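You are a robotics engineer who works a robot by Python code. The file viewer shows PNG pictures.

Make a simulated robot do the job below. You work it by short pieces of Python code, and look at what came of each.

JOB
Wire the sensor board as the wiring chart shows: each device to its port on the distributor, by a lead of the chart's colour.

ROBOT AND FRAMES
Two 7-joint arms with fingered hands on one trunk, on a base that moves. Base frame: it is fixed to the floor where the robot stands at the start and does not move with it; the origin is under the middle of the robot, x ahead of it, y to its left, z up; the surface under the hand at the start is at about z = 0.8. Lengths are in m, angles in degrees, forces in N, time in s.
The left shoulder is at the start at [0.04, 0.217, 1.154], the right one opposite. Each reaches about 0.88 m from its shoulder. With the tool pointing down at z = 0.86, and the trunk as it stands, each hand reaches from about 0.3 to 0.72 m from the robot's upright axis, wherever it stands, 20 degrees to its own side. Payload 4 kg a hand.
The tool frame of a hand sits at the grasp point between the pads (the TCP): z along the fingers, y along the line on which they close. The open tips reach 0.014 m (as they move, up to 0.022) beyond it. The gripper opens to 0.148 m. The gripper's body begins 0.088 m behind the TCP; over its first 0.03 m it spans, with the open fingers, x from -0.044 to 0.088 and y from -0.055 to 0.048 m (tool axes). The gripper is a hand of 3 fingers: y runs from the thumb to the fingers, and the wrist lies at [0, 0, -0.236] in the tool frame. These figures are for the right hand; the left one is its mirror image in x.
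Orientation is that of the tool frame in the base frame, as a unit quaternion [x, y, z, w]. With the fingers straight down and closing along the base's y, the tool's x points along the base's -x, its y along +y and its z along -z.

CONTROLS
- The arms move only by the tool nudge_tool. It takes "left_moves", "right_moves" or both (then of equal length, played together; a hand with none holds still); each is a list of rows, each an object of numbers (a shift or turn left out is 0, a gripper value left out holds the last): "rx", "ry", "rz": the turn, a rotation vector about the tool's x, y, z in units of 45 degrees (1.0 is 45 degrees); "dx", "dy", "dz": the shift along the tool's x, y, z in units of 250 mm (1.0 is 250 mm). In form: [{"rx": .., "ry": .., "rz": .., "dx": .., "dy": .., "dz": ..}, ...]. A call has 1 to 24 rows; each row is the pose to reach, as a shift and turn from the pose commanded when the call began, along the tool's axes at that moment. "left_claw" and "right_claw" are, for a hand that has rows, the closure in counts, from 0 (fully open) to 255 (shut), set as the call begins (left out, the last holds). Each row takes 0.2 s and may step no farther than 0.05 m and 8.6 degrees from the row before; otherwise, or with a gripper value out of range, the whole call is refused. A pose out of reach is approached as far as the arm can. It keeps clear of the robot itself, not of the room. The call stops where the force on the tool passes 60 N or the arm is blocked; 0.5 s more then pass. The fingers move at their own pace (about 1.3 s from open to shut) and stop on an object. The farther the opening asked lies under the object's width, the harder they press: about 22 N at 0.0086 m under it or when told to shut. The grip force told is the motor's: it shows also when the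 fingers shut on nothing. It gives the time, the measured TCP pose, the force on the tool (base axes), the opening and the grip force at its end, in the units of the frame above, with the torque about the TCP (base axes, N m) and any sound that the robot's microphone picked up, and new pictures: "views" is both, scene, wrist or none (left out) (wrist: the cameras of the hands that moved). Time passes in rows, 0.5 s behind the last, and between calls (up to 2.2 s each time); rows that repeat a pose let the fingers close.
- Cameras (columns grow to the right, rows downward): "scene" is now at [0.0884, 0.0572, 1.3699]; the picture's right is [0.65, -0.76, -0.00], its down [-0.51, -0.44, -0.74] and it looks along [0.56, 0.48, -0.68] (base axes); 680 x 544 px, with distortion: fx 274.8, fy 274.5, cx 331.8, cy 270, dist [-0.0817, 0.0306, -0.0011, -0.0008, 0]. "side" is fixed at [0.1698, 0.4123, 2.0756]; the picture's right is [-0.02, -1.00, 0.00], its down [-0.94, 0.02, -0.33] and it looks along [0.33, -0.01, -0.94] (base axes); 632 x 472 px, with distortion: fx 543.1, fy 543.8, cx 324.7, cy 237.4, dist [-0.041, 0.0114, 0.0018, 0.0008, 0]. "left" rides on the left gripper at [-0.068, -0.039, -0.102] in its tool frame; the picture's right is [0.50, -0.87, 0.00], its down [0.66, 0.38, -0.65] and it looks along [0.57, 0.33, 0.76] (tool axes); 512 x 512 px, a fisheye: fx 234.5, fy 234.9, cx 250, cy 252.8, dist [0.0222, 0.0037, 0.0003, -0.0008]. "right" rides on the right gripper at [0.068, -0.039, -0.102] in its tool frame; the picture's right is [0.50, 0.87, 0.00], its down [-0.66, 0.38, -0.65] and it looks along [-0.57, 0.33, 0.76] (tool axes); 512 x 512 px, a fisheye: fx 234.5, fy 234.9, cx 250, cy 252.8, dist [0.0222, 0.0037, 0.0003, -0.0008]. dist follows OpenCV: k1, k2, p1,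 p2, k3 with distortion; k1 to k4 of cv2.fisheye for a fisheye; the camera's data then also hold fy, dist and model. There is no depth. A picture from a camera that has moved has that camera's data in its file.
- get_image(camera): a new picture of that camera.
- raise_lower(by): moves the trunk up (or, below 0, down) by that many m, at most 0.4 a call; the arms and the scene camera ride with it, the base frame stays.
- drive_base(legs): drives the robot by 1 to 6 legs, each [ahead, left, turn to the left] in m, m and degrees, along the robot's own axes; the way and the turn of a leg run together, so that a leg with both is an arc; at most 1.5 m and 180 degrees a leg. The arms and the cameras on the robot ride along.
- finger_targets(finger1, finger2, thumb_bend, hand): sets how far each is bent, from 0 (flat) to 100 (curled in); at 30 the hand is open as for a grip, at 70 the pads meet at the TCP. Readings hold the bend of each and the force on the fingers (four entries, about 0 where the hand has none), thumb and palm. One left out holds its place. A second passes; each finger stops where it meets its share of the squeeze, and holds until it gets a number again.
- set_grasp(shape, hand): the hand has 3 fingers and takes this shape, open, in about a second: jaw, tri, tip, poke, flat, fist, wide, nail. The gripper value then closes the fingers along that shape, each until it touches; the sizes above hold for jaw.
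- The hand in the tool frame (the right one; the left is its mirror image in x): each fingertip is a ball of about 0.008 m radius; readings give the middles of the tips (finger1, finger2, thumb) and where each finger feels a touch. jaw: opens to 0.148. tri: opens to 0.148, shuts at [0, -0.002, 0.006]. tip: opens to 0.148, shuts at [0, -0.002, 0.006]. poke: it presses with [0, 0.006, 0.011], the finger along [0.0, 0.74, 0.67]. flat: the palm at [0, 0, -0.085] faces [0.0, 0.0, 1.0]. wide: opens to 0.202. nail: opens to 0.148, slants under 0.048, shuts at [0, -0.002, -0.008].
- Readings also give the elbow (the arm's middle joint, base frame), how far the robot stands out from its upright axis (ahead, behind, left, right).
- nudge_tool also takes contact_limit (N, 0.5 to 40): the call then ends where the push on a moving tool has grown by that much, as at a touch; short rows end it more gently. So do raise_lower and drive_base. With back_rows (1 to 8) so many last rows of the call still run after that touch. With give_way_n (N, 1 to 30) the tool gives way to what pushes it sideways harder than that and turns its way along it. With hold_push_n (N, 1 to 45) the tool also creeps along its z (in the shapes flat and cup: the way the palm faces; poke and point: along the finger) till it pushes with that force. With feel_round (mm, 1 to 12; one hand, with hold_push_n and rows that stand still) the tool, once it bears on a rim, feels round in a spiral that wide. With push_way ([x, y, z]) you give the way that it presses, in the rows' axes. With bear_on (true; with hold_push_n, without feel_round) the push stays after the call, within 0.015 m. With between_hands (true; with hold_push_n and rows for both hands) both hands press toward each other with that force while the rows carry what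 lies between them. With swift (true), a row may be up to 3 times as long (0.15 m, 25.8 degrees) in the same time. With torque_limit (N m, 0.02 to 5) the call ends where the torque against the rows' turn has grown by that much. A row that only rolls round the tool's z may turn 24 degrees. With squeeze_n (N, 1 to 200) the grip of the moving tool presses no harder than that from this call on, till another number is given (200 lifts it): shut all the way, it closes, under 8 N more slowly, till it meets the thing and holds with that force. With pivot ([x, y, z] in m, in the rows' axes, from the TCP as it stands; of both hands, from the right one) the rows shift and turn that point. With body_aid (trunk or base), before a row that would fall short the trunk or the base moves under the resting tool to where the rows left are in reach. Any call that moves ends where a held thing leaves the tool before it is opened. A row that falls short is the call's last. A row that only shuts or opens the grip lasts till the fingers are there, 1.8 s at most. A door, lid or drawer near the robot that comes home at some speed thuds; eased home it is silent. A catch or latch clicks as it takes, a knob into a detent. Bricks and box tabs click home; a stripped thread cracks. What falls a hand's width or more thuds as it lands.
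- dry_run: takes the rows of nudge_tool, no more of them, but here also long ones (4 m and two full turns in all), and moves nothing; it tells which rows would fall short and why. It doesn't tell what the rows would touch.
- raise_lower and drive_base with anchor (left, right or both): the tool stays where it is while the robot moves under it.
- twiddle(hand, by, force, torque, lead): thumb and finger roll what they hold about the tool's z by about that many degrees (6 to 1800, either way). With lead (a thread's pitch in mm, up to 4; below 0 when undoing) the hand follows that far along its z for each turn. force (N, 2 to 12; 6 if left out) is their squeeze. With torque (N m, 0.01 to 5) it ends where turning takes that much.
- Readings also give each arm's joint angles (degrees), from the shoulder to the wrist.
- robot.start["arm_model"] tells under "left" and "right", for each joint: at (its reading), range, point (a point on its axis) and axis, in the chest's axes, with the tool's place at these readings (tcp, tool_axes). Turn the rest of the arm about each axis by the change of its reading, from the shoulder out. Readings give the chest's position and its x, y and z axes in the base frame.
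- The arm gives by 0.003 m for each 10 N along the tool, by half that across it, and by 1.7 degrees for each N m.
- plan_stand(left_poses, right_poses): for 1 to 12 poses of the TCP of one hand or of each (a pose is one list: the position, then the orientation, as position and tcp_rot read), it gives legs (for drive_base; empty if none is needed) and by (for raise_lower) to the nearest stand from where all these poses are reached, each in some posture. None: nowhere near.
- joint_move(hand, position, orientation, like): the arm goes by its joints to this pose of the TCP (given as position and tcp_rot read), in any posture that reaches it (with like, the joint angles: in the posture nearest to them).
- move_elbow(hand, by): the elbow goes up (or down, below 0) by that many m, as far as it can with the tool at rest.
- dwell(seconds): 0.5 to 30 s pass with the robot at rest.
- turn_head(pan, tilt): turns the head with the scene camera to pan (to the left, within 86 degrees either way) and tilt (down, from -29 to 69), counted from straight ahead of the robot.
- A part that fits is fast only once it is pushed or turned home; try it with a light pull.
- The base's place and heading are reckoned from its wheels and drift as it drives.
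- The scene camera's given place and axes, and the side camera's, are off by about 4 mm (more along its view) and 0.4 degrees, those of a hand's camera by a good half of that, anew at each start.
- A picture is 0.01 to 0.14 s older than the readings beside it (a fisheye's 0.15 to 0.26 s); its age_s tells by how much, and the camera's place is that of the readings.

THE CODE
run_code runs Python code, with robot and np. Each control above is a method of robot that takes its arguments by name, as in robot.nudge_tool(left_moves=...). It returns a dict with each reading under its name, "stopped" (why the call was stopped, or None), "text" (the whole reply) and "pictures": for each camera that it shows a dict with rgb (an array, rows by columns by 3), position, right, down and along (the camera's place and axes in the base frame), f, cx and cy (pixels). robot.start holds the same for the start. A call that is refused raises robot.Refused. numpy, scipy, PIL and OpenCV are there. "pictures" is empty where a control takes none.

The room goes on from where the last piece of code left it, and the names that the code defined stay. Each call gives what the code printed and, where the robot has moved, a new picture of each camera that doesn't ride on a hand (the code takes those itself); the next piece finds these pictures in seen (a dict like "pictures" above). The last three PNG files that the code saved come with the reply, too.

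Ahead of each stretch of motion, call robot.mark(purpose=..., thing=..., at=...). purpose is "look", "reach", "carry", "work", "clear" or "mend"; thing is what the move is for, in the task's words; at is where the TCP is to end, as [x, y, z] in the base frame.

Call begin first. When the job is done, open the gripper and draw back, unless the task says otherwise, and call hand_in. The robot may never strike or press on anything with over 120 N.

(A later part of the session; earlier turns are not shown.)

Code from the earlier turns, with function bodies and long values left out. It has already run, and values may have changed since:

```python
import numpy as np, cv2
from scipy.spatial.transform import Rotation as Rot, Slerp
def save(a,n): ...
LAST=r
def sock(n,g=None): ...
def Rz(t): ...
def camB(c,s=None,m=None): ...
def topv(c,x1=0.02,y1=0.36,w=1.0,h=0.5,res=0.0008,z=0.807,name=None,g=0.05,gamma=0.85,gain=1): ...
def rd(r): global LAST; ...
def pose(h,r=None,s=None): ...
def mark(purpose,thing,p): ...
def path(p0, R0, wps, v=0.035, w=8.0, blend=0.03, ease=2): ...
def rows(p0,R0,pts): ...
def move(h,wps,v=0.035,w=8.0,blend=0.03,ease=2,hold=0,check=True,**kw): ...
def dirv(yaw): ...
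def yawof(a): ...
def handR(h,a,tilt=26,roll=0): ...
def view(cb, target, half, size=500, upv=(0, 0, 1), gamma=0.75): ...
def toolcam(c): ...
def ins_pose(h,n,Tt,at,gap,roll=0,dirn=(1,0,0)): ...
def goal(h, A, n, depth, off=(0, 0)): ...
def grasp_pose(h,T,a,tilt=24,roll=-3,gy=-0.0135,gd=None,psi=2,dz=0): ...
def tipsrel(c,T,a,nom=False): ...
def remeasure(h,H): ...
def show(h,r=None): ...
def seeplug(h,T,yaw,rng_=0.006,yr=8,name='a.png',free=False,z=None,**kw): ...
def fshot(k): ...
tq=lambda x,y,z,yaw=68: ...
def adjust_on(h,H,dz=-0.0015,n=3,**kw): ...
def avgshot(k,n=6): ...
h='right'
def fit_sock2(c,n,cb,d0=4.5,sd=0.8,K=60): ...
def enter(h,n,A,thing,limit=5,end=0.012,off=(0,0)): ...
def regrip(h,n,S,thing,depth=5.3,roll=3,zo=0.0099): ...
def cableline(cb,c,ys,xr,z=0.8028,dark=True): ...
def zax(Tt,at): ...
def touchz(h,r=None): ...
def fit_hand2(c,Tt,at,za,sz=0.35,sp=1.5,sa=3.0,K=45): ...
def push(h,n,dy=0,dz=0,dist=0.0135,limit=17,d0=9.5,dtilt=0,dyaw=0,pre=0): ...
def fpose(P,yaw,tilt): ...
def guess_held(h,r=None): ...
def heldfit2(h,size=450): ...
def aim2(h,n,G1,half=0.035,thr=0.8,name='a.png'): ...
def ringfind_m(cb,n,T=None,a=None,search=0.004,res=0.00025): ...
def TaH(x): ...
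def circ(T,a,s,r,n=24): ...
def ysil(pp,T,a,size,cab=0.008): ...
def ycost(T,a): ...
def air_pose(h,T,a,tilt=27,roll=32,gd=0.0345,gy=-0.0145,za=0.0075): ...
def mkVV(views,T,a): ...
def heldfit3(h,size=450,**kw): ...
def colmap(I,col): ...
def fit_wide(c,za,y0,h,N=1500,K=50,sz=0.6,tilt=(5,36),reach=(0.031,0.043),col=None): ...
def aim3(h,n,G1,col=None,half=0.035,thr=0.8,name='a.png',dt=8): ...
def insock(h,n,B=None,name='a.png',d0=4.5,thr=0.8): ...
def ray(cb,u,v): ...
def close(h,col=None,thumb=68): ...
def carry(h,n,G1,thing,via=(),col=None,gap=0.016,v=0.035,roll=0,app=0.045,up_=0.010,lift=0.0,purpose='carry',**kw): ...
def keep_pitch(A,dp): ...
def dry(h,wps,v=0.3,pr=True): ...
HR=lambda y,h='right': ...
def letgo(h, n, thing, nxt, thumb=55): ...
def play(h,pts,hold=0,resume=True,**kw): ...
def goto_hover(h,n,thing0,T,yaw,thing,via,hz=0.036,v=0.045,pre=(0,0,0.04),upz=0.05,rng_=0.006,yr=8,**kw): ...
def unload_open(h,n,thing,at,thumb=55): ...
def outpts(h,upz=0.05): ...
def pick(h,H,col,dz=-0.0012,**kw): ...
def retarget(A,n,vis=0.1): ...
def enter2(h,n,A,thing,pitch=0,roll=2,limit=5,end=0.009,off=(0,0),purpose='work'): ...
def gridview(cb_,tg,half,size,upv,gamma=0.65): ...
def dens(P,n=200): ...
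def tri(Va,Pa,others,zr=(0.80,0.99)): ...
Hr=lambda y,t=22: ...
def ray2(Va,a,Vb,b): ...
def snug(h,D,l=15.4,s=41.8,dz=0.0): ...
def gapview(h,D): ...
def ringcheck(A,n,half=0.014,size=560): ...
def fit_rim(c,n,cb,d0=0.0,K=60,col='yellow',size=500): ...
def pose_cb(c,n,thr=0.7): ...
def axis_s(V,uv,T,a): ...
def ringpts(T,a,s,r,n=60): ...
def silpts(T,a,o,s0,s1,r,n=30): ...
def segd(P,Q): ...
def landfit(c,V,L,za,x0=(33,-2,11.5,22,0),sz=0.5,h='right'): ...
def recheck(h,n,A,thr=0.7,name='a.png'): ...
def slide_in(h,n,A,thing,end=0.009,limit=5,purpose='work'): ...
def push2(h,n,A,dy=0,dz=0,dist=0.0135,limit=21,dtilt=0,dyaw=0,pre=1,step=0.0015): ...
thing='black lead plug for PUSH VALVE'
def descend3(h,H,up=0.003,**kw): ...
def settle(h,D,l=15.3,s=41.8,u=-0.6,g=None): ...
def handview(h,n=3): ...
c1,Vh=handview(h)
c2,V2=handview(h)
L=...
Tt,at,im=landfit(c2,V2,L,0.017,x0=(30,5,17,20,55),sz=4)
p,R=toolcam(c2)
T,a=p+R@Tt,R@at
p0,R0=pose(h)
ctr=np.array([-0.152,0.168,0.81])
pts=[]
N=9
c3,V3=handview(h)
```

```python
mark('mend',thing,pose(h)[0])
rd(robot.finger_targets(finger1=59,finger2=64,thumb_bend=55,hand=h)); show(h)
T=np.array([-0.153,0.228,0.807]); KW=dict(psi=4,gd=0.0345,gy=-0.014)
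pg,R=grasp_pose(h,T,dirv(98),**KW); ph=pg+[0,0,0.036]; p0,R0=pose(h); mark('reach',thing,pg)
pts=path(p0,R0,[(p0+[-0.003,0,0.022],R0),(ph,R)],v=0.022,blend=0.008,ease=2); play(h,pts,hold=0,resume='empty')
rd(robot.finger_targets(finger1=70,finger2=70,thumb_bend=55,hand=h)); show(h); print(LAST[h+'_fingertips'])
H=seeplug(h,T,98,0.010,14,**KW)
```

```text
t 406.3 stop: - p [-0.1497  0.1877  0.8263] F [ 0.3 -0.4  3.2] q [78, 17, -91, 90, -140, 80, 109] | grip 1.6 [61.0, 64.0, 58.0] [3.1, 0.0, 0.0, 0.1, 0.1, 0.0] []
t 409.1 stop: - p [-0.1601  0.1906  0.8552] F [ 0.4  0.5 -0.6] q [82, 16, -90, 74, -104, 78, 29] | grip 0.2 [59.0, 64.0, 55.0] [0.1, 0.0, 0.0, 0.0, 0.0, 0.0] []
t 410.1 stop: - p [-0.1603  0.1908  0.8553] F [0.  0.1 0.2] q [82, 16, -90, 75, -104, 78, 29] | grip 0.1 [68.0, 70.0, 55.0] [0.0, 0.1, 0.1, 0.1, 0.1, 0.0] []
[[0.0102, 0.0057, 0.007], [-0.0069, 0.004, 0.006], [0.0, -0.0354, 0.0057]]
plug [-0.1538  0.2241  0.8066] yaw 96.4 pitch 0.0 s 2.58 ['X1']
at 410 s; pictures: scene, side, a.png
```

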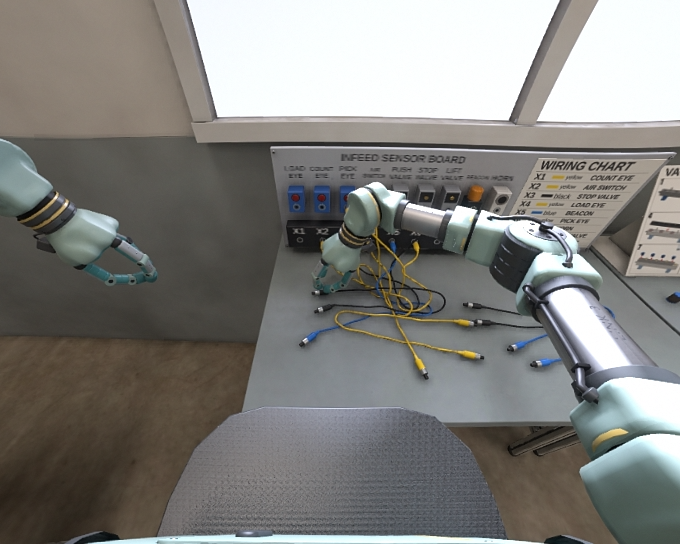

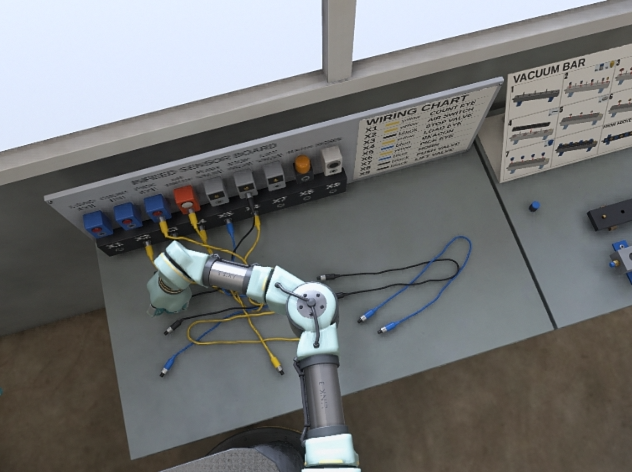

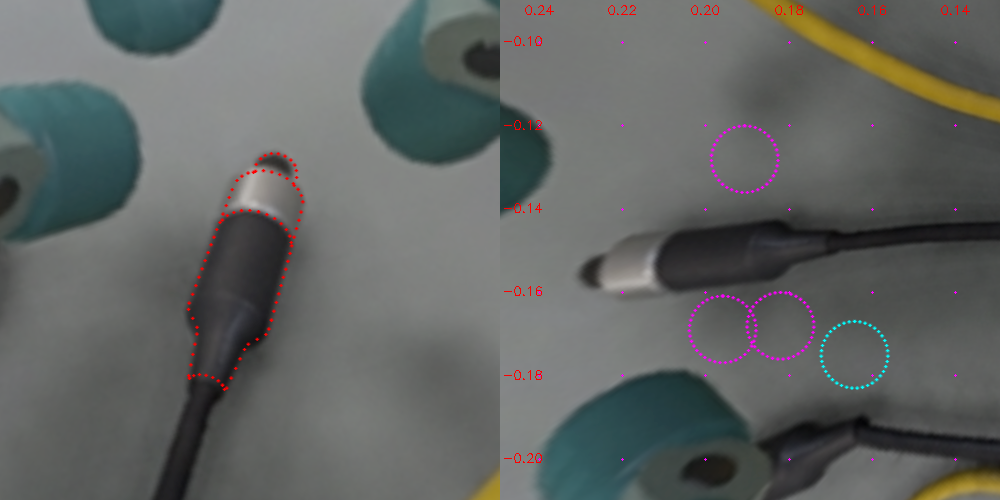

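```python
def settle(h,D,l=15.3,s=41.5,g=None,lim=1.5):
    t=tipsrel(D['c'],D['T'],D['a'],True); p0,R0=pose(h); a=D['a']; y=R0[:,1]*[1,1,0]; y/=np.linalg.norm(y)
    if g is None: g=min(abs(t[0][1])-l,abs(t[1][1])-(l-1.5))
    d=-y*g*0.001-a*(s-t[0][0])*0.001; z0=max(0,(t[0][2]-3.2))*0.001; z1=(t[0][2]+1.8)*0.001; print('shift',np.round(d*1000,1),'down to %.1f'%(z1*1000))
    pts=[(p0+d-[0,0,z],R0) for z in np.arange(z0,z1+1e-4,0.001)]
    rd(robot.nudge_tool(**{h+'_moves':rows(p0,R0,pts)},contact_limit=lim)); show(h)
    D=remeasure(h,D); print(LAST[h+'_fingertips'],LAST.get(h+'_touch')); save(gapview(h,D),'b.png'); return D
D=descend3(h,H,up=0.0035,**KW)
t=tipsrel(D['c'],D['T'],D['a'],True)
if 14.5<t[0][1]<22 and 37<t[0][0]<46 and LAST[h+'_finger forces'][0]<0.5: D2=settle(h,D)
```

```text
t 411.3 stop: - p [-0.1646  0.185   0.8187] F [ 0.6 -0.3 -0.8] q [79, 17, -91, 75, -106, 75, 30] | grip 0.0 [69.0, 70.0, 55.0] [0.0, 0.0, 0.1, 0.0, 0.0, 0.0] []
plug [-0.1538  0.2226  0.8081] yaw 97.2 s 2.34, axial vs hover -1.5 tips s,l,u [[40.8, 19.3, 4.3], [26.9, 18.6, 10.4], [36.9, -21.4, 7.3]]
[[0.0077, 0.0049, 0.0059], [-0.0069, 0.004, 0.006], [0.0, -0.0354, 0.0057]] None
shift [ 4.1 -0.5 -0. ] down to 6.1
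t 412.8 stop: stopped in row 5 (right hand): the force on the tool changed by as much as  p [-0.1603  0.1873  0.8169] F [-0.3  0.3  0.2] q [79, 16, -91, 73, -106, 75, 30] | grip 0.1 [70.0, 70.0, 55.0] [0.0, 0.0, 0.1, 0.1, 0.0, 0.0] []
plug [-0.1555  0.2267  0.8074] yaw 96.4 s 2.13, axial vs hover 3.4 tips s,l,u [[39.7, 15.3, 1.7], [25.8, 14.7, 7.9], [35.2, -25.4, 4.7]]
[[0.0073, 0.004, 0.0056], [-0.0075, 0.0032, 0.0058], [0.0, -0.0354, 0.0057]] None
at 413 s; pictures: scene, side, a.png, b.png
```

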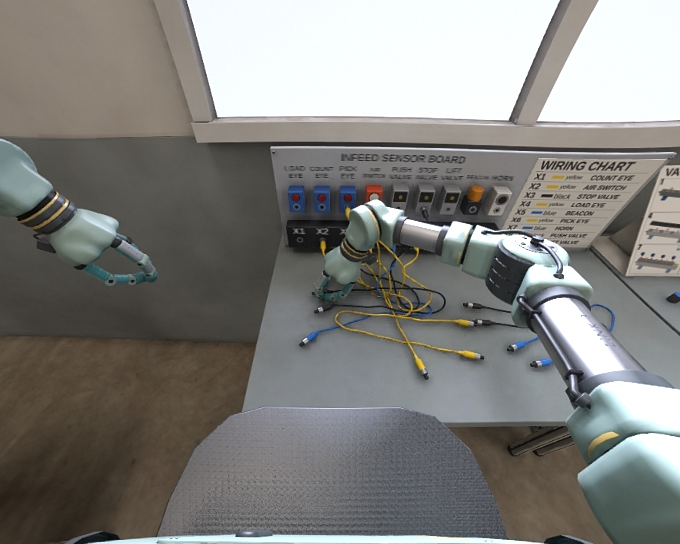

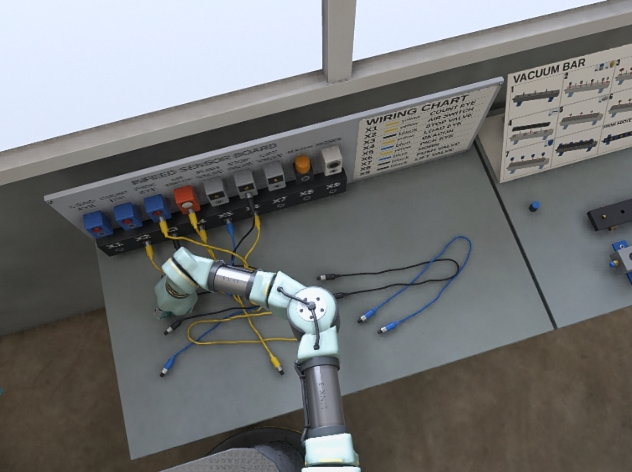

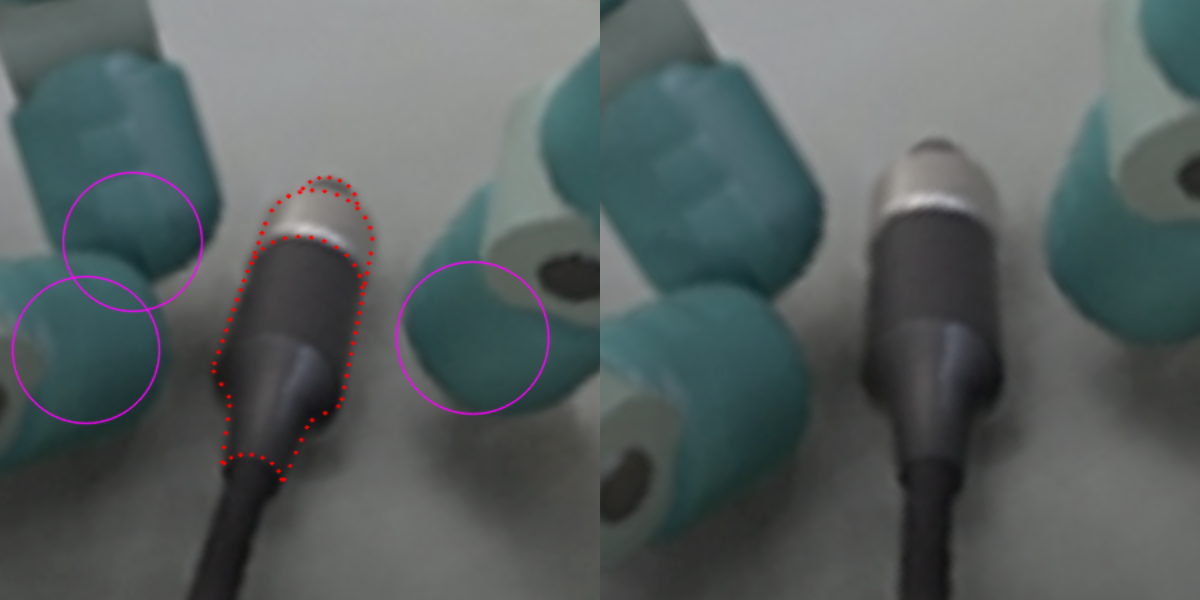

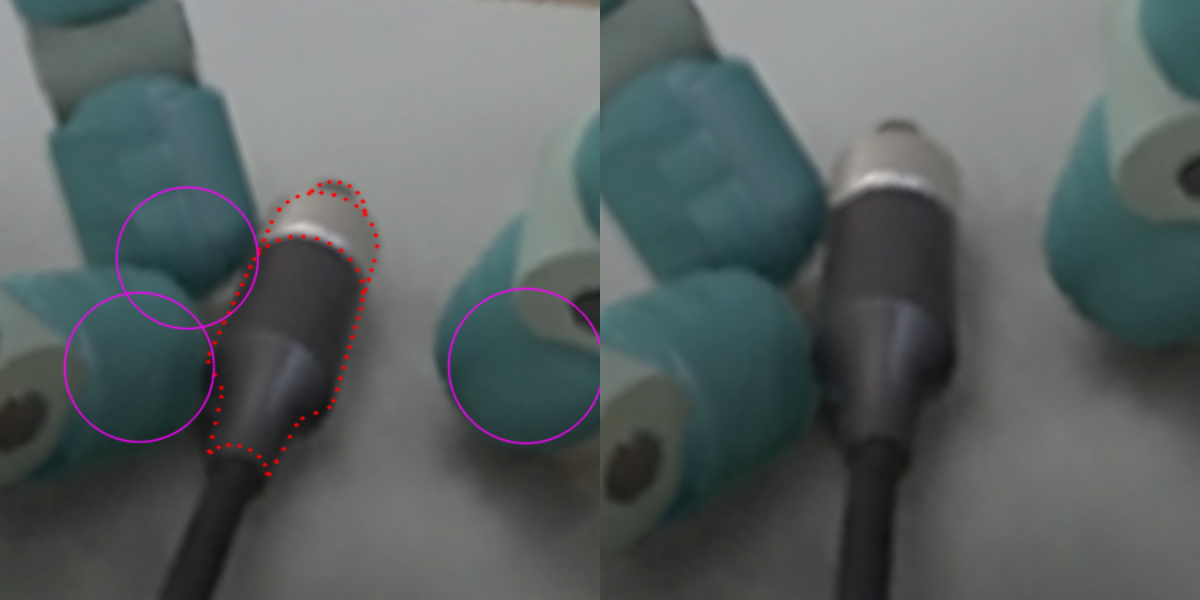

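```python
p0,R0=pose(h); rd(robot.nudge_tool(right_moves=rows(p0,R0,[(p0-D2['a']*0.0007+[0,0,-0.0006],R0)]))); show(h)
def close2(h):
    rd(robot.finger_targets(thumb_bend=68,hand=h))
    if LAST[h+'_grasp_force']<17: rd(robot.dwell(seconds=0.5))
    show(h); print(LAST[h+'_fingertips'],LAST.get(h+'_touch'),'tz %.4f'%touchz(h))
    c,V=handview(h); save(V[0],'a.png'); return c,V
if LAST[h+'_finger forces'][0]<3: c,V=close2(h)
```

```text
t 413.2 stop: - p [-0.1603  0.1872  0.8172] F [-0.3  0.8  0.3] q [79, 16, -91, 73, -106, 75, 30] | grip 0.0 [70.0, 70.0, 55.0] [0.0, 0.0, 0.1, 0.1, 0.0, 0.1] []
t 414.6 stop: - p [-0.1604  0.1869  0.8174] F [0.5 0.  1.5] q [79, 16, -91, 73, -106, 75, 30] | grip 24.3 [68.0, 68.0, 68.0] [14.5, 10.8, 0.0, 0.1, 22.8, 0.0] []
[[0.007, 0.0101, 0.0071], [-0.0077, 0.0093, 0.0068], [0.0001, -0.0145, 0.0087]] [[0.0077, 0.0049, 0.0076], [-0.007, 0.0036, 0.0136], [-0.0001, -0.01, 0.0086]] tz 0.0099
at 415 s; pictures: scene, side, a.png
```

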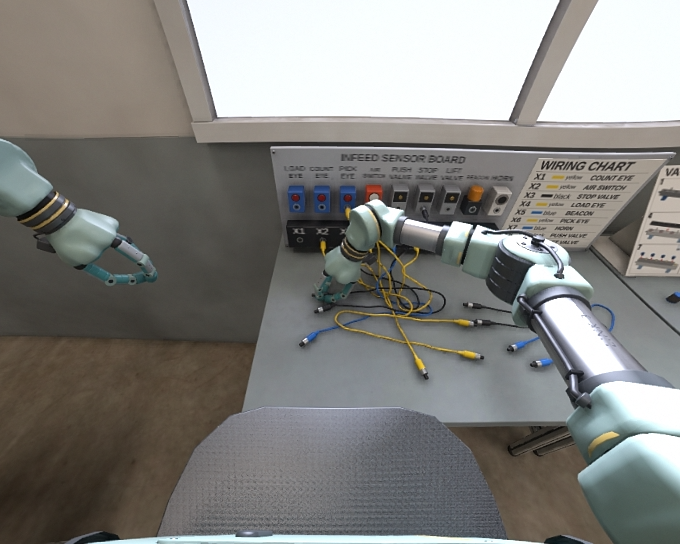

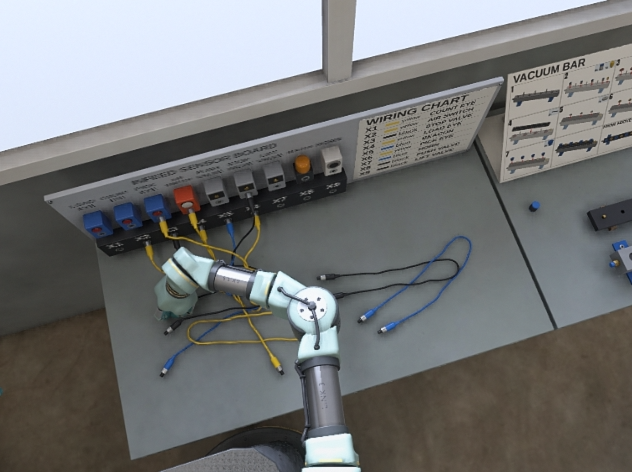

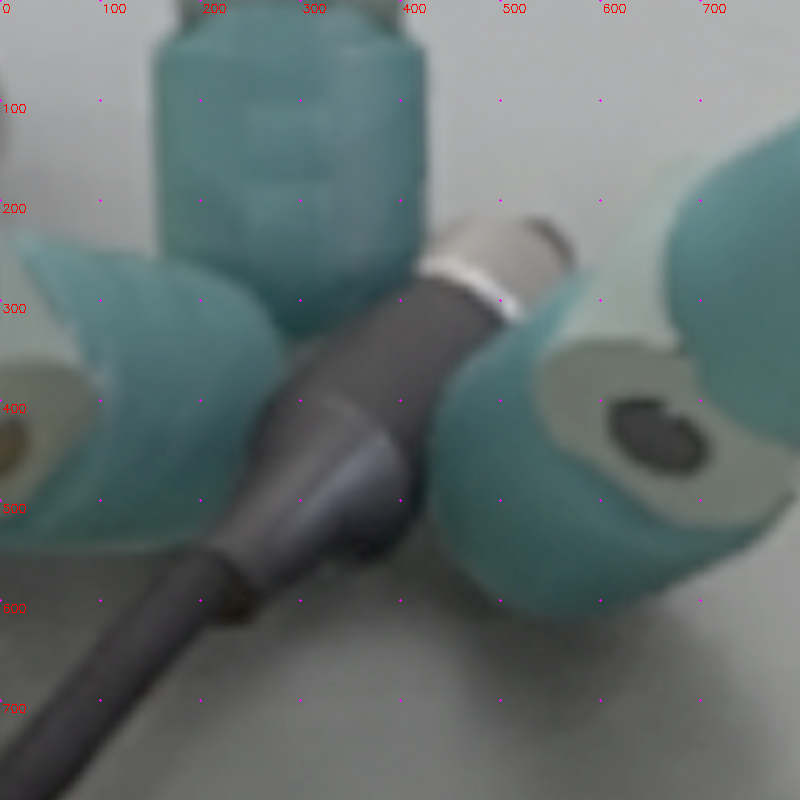

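```python
L=dict(boot=[(195,550),(215,548),(240,570),(257,598),(245,622)],bound=[(420,275),(445,277),(475,293),(505,320)],nose=[(525,217),(550,226),(571,255)],sh=[(330,397),(375,425),(405,470),(405,525),(370,560)])
Tt,at,im=landfit(c,V,L,0.0118,x0=(34,-2,11.5,24,0)); p,R=toolcam(c); print('pitch',np.degrees(np.arcsin((R@at)[2]))); save(im,'b.png')
G1=dict(Tt=Tt,at=at,tz=touchz(h),c=c)
def carry2(h,n,G1,thing,via=(),gap=0.012,v=0.04,roll=2,app=0.04,up_=0.0,purpose='carry',**kw):
    p,R=pose(h); pi_,Ri=ins_pose(h,n,G1['Tt'],G1['at'],gap,roll); mark(purpose,thing,pi_)
    wps=[(np.array(a,float),handR(h,dirv(y),24)) for a,y in via]+[(pi_+[-app,0,up_],Ri),(pi_,Ri)]
    move(h,wps,v=v,ease=3,hold=1,**kw); show(h)
    if LAST['stopped']: return None
    print(LAST[h+'_fingertips'],'tz %.4f (was %.4f)'%(touchz(h),G1['tz']))
    return recheck(h,n,G1)
if abs(np.degrees(np.arcsin(at[2]))-24)<3:
    A=carry2(h,'D5',G1,thing,via=[((-0.175,0.18,0.875),80),((-0.165,0.06,0.965),25)],blend=0.03)
```

```text
s0,y,za,tilt,yaw [32.2 -1.9 11.8 23.8  1.1] cost 2.1 sd [0.5 0.2 0.5 0.4 0.4] Tt [-29.5  -1.3  24.8] reach 37.0
pitch 0.12701875981380664
t 418.3 stop: - p [-0.0533 -0.0022  0.9813] F [ 0.7  0.2 -1.3] q [95, 28, -89, 80, -137, 98, 115] | grip 22.3 [68.0, 68.0, 68.0] [12.0, 10.8, 0.1, 0.0, 22.2, 0.0] []
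[[0.007, 0.0101, 0.0071], [-0.0081, 0.0089, 0.0071], [0.0004, -0.0157, 0.0072]] tz 0.0098 (was 0.0099)
['X1', 'X7', 'X8', 'X9', 'D1', 'D7', 'D8'] rms 0.16 [-0.0537 -0.0009  0.9828]
tip-socket [-16.7  -3.5   1.3] yaw -0.4 pitch 0.3 read [-0.0533 -0.0022  0.9813] [[0.0064, 0.0052, 0.0077], [-0.0072, 0.0037, 0.013], [-0.0006, -0.01, 0.0087]]
at 419 s; pictures: scene, side, b.png, a.png
```

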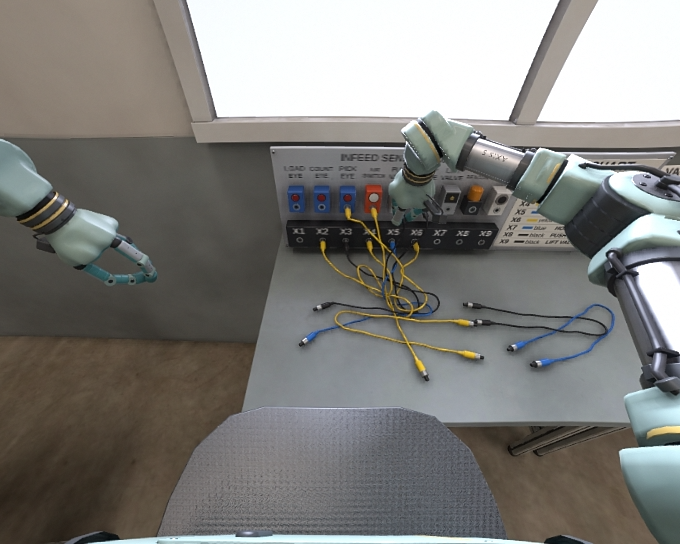

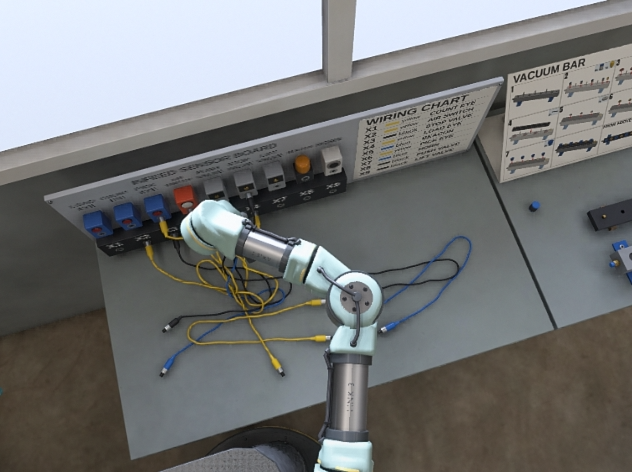

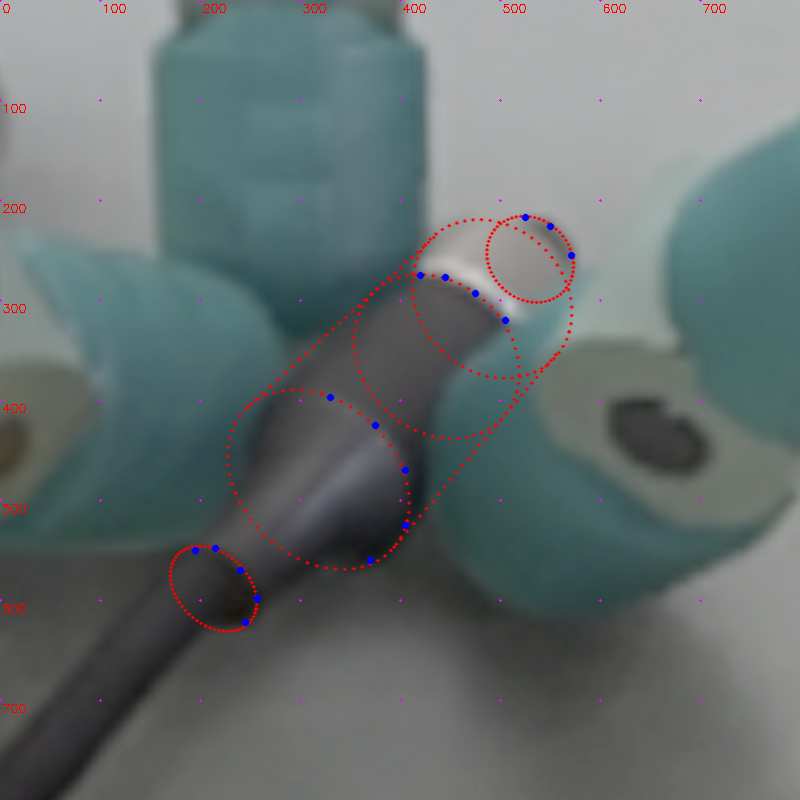

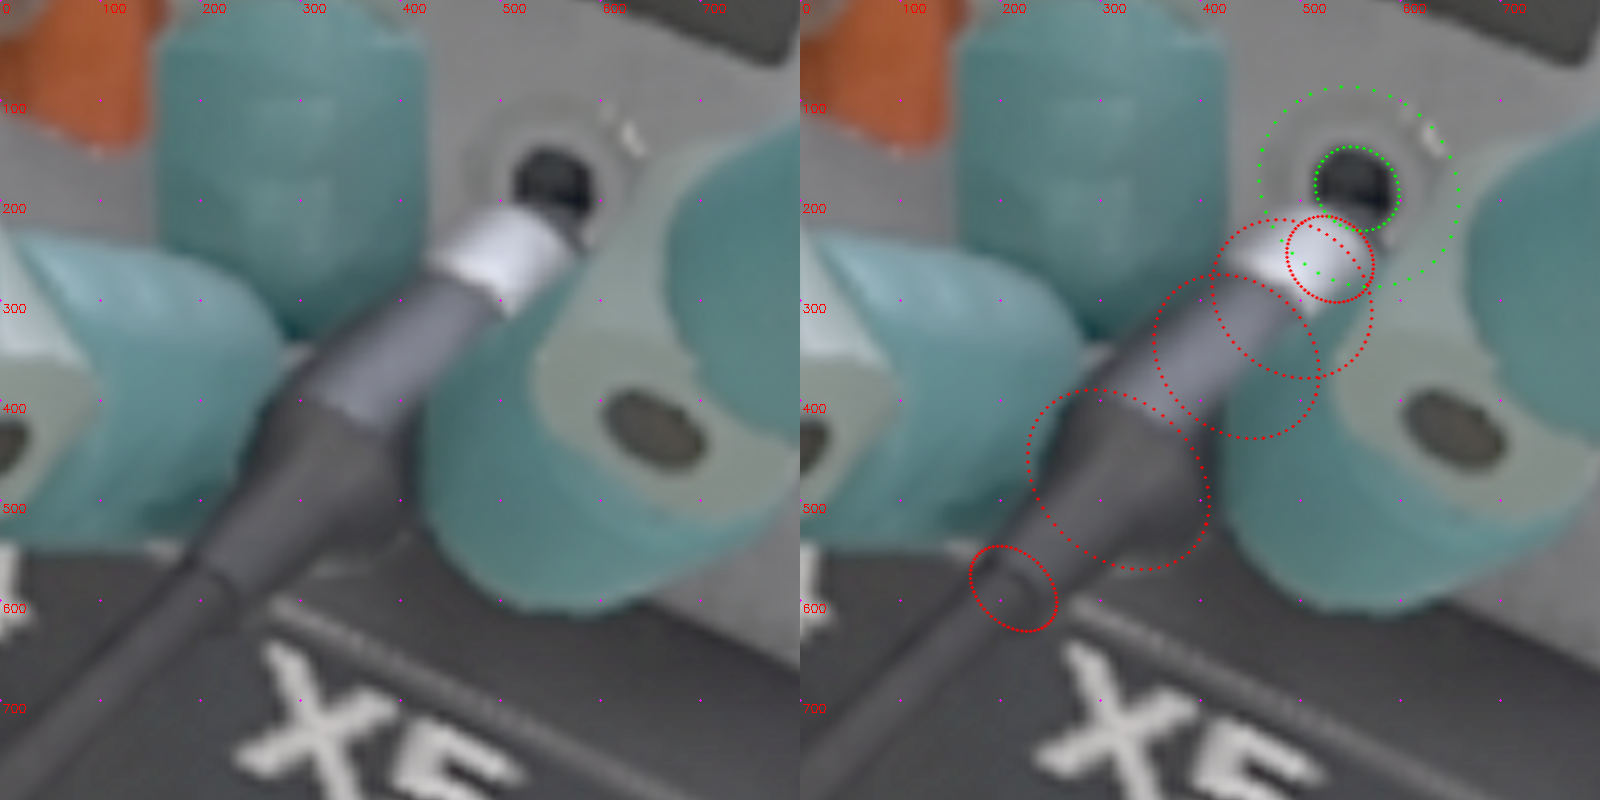

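```python
def refit(h,n,A,L,za=None,sz=0.5):
    c=A['c']; p,R=toolcam(c); V=gridview(camB(c),p+R@[-0.004*(1 if h=='right' else -1),-0.002,0.014],0.03,800,-R[:,2],gamma=0.55)
    za=za or zax(A['Tt'],A['at']); Tt,at,im=landfit(c,V,L,za,x0=(33,-2,za*1000,22,0),sz=sz,h=h); save(im,'b.png')
    B=dict(A,Tt=Tt,at=at,T=A['p']+A['R']@Tt,a=A['R']@at); print('tip-socket',np.round((B['T']-sock(n))*1000,1),'yaw %.1f pitch %.1f'%(yawof(B['a']),np.degrees(np.arcsin(B['a'][2])))); return B
def lineup(h,n,A,thing,gap=0.004,pitch=1.0,purpose='carry'):
    g=goal(h,keep_pitch(A,pitch),n,-gap); p0,R0=pose(h); rv=Rot.from_matrix(R0.T@g[1]).as_rotvec(); print('move',np.round((g[0]-p0)*1000,1),'turn %.1f'%np.degrees(np.linalg.norm(rv)),'tilt %.1f'%np.degrees(np.arcsin(g[1][0,2])))
    N=max(2,int(np.ceil(np.degrees(np.linalg.norm(rv))/5)),int(np.ceil(np.linalg.norm(g[0]-p0)/0.007)))
    pts=[(p0+f*(g[0]-p0),R0@Rot.from_rotvec(f*rv).as_matrix()) for f in np.arange(1,N+1)/N]
    mark(purpose,thing,g[0]); rd(robot.nudge_tool(**{h+'_moves':rows(p0,R0,pts)})); show(h)
    return recheck(h,n,A)
L=dict(boot=[(192,562),(210,562),(232,582),(242,610)],bound=[(430,271),(455,277),(485,295),(505,315)],nut=[(490,210),(515,208),(545,222),(570,248)],nose=[(550,210),(572,228),(585,250)],sh=[(320,403),(350,410),(380,435),(360,565)])
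A1=refit(h,'D5',A,L)
```

```text
s0,y,za,tilt,yaw [32.2 -2.  11.5 20.8 -0.3] cost 10.8 sd [0.4 0.3 0.5 0.4 0.4] Tt [-30.1  -2.2  23. ] reach 36.3
tip-socket [-16.8  -4.3   3.2] yaw -1.6 pitch 3.3
at 419 s; pictures: b.png
```

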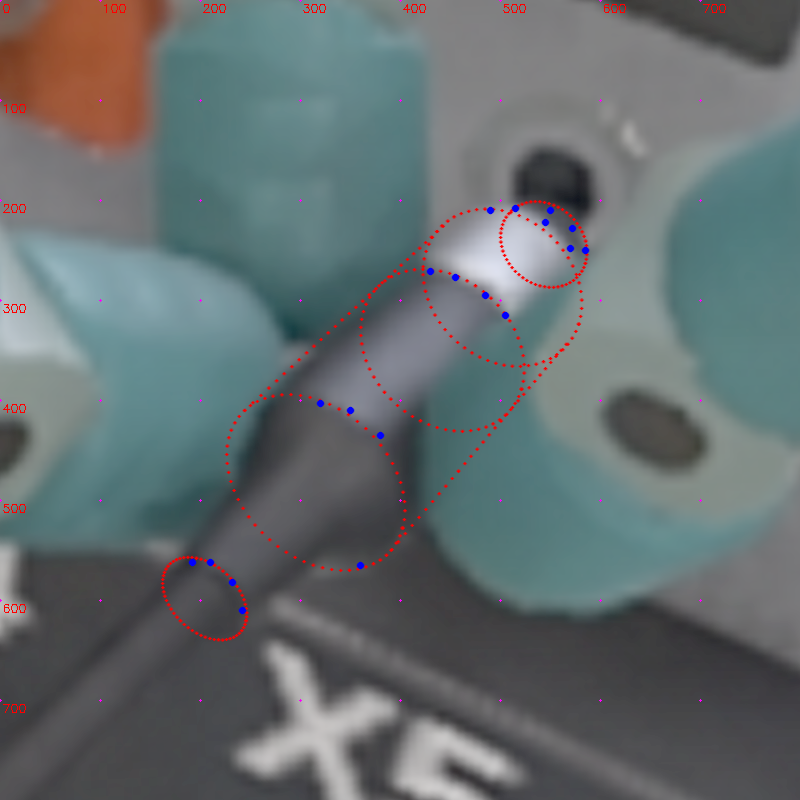

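```python
A2=lineup(h,'D5',A1,thing,gap=0.004,pitch=1.5)
```

```text
move [13.   3.3 -2. ] turn 2.5 tilt 22.1
t 419.6 stop: - p [-0.0383  0.0025  0.9798] F [-0.2  0.1 -0.8] q [95, 25, -89, 73, -134, 97, 110] | grip 22.8 [68.0, 68.0, 68.0] [11.9, 10.8, 0.1, 0.0, 22.2, 0.0] []
['X1', 'X7', 'X8', 'D1', 'D7'] rms 0.31 [-0.0392  0.0027  0.9797]
tip-socket [-2.5  0.2 -0.9] yaw -0.1 pitch 1.6 read [-0.0383  0.0025  0.9798] [[0.0071, 0.0054, 0.0078], [-0.0069, 0.0042, 0.0135], [0.0, -0.0103, 0.0081]]
at 420 s; pictures: scene, side, a.png
```

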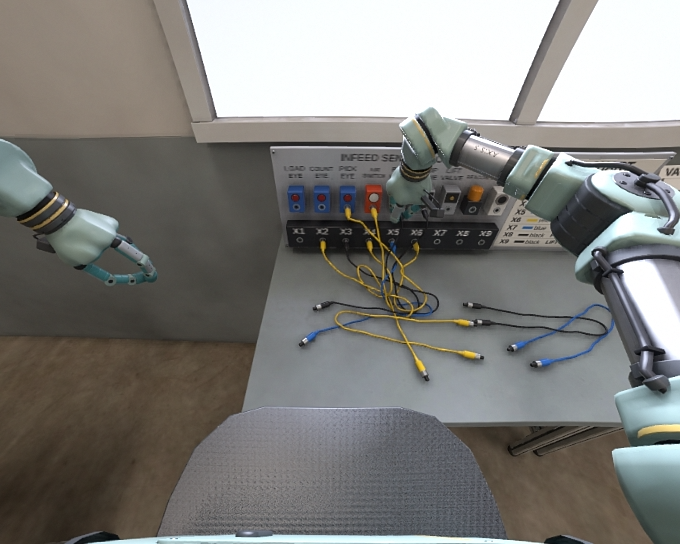

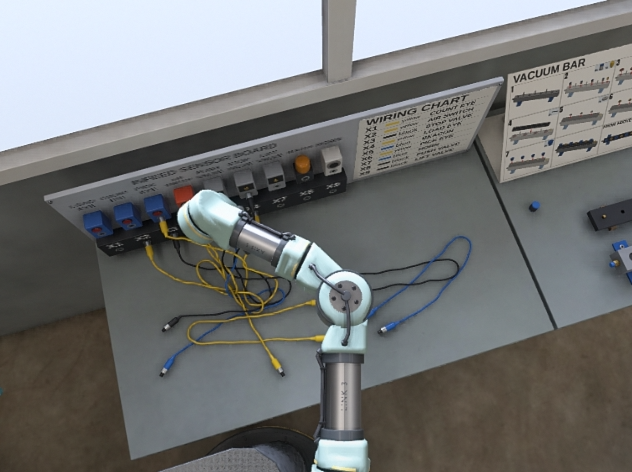

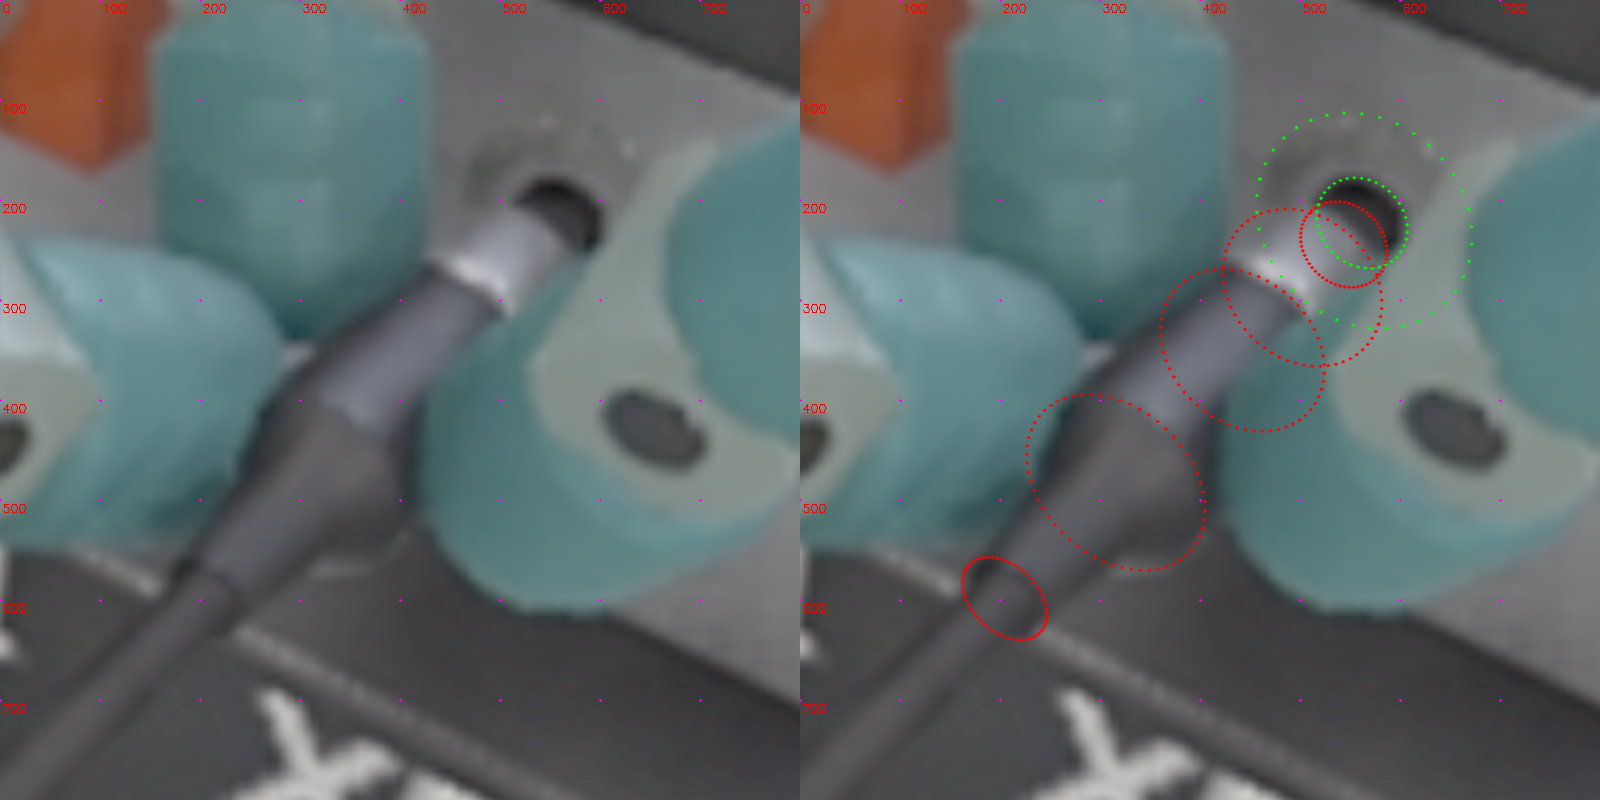

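```python
A2['T']=sock('D5')+np.array([-0.0025,-0.0002,-0.0009])
A3=slide_in(h,'D5',A2,thing)
```

```text
t 422.3 stop: stopped in row 9 (right hand): the force on the tool changed by as much as  p [-0.0297  0.0021  0.9809] F [-2.6  0.6  0.8] q [95, 23, -89, 69, -134, 97, 108] | grip 22.7 [68.0, 68.0, 68.0] [11.6, 11.2, 0.1, 0.0, 22.3, 0.0] []
stopped in row 9 (right hand): the force on the tool changed by as much as was asked; the commanded pose now lies on the row's line, as far along as the tool got
['X1', 'X7', 'X8', 'D1', 'D7'] rms 0.26 [-0.0304  0.0033  0.9807]
tip-socket [ 6.2  0.8 -0.2] yaw -0.2 pitch 1.2 read [-0.0297  0.0021  0.9809] [[0.0081, 0.0051, 0.0088], [-0.0073, 0.0051, 0.0129], [0.0003, -0.0098, 0.0074]]
at 422 s; pictures: scene, side, a.png
```

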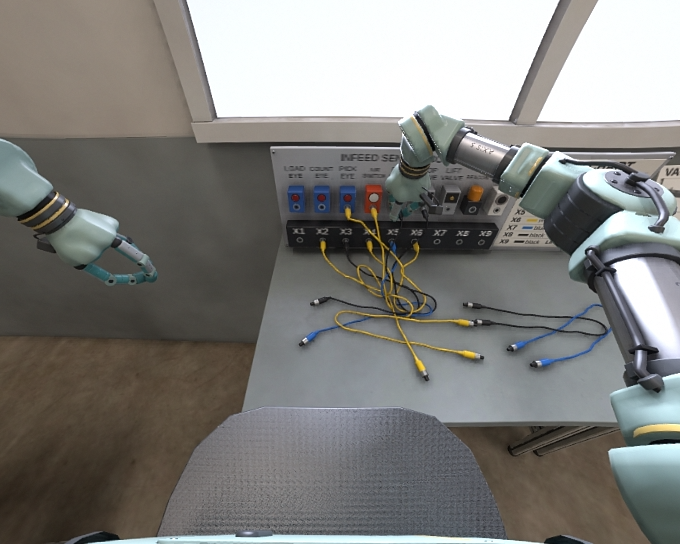

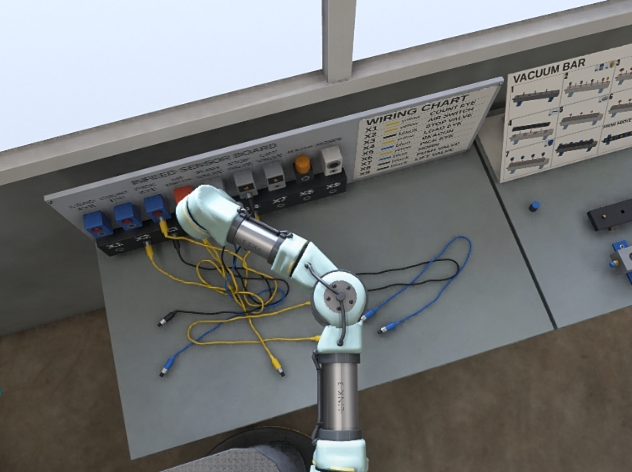

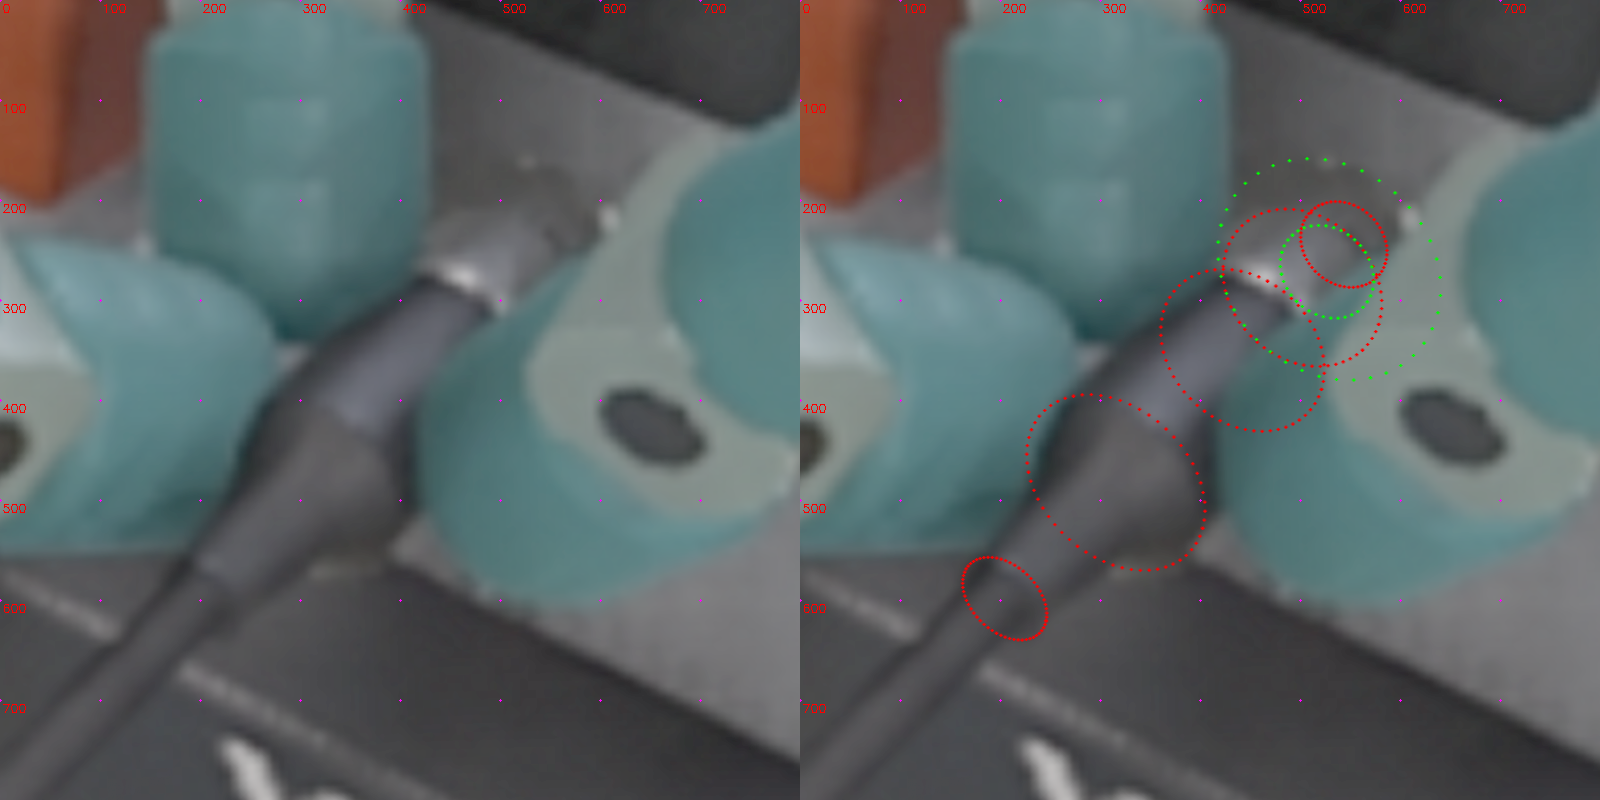

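```python
S=push2(h,'D5',A3,dy=0,dz=0.0003,dtilt=0,dist=0.0105,limit=20,pre=0); print(S['snap'])
```

```text
t 424.3 stop: - p [-0.0247  0.0045  0.9819] F [-9.2  1.7 -0.5] q [95, 22, -89, 65, -133, 96, 105] | grip 12.3 [67.0, 70.0, 67.0] [6.7, 7.2, 0.0, 0.0, 10.9, 0.1] ['heard: snap']
None [[0.0097, 0.0075, 0.0079], [-0.0051, 0.0071, 0.0058], [0.0, -0.0182, 0.0081]]
['X1', 'X7', 'X8', 'D1', 'D7'] rms 0.18 [-0.0242  0.0035  0.9815]
tip-socket [12.3  0.9  0.3] yaw -0.3 pitch 0.7 read [-0.0247  0.0045  0.9819] [[0.0085, 0.0023, 0.0087], [-0.0049, 0.003, 0.0142], [0.0007, -0.013, 0.0089]]
['heard: snap']
at 424 s; pictures: scene, side, a.png
```

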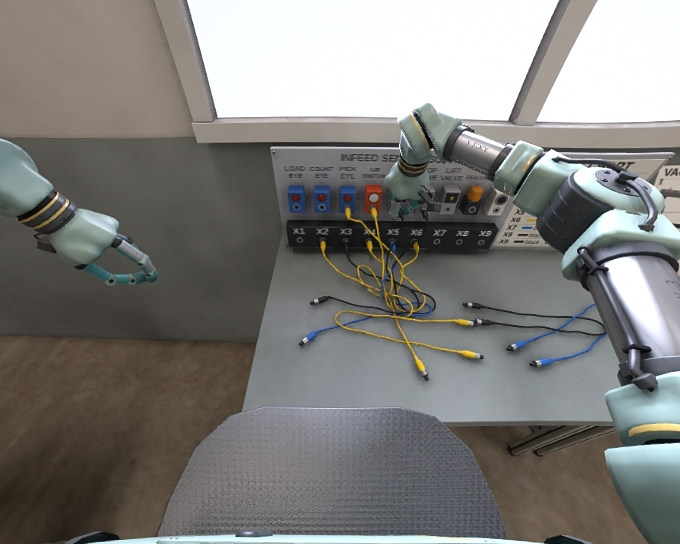

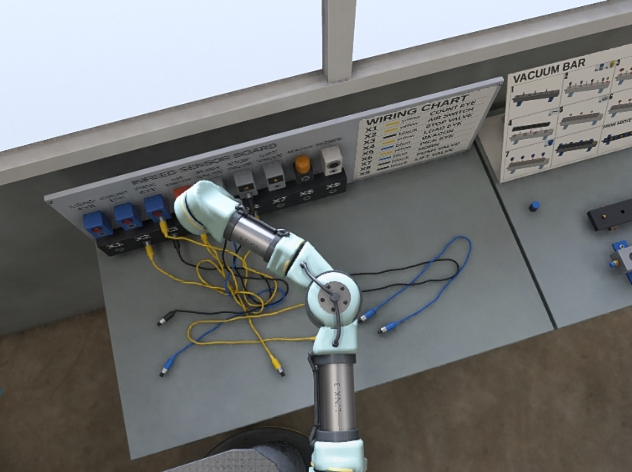

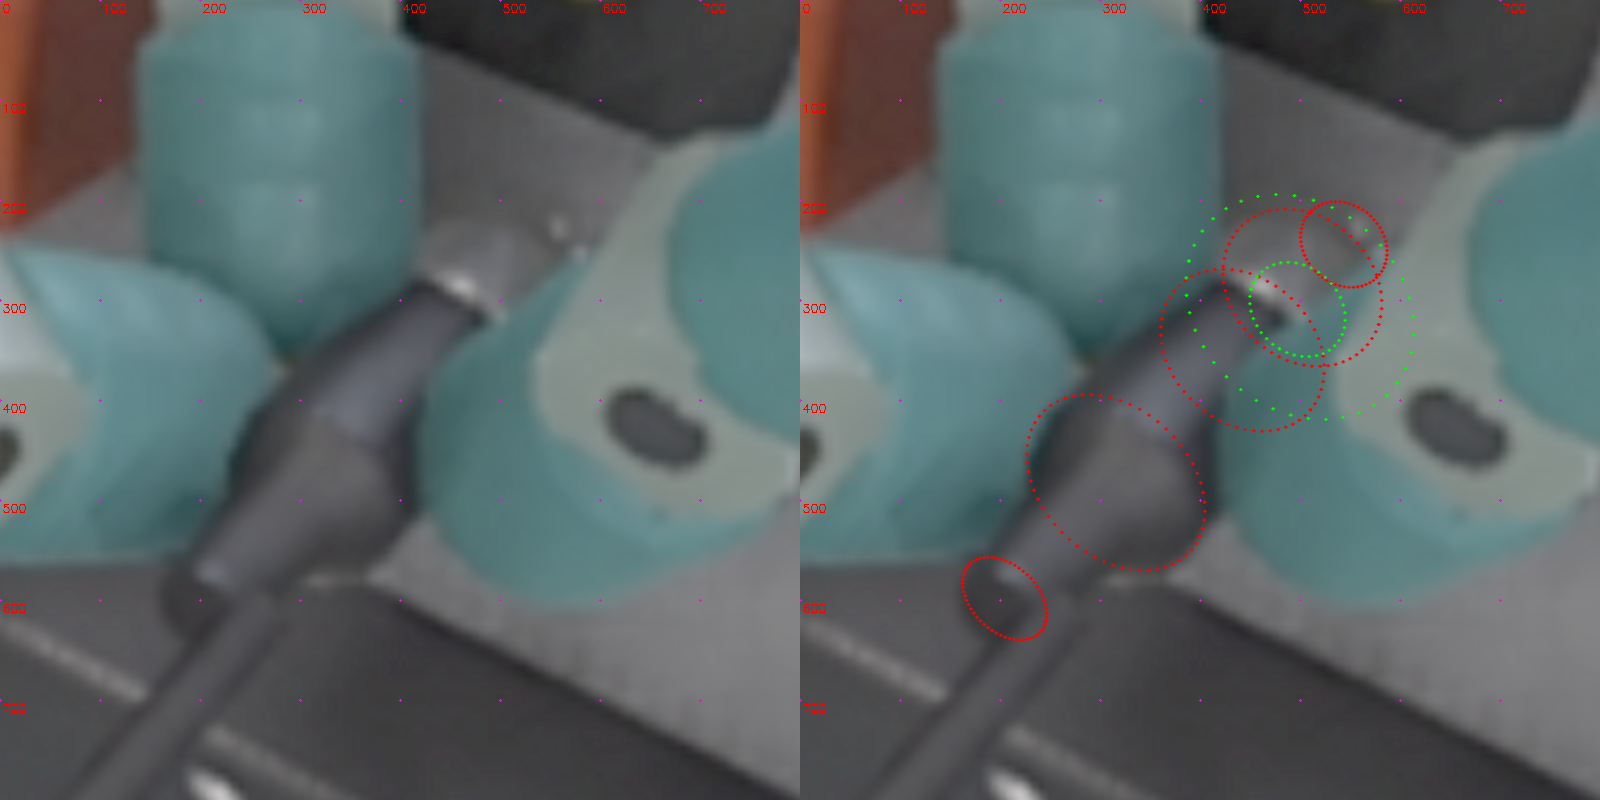

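```python
cs=avgshot('scene',8); cd=avgshot('side',8); ch=avgshot(h,4)
save(topv(cd,0.02,0.33,0.55,0.44,0.0006,g=0.05),'a.png')
im,pp=view(camB(cs),np.array([-0.15,0.02,0.84]),0.2,1000); save(im,'b.png')
save(topv(ch,0.02,0.25,0.50,0.30,0.0005,g=0.05),'c.png')
```

```text
at 424 s; pictures: a.png, b.png, c.png
```

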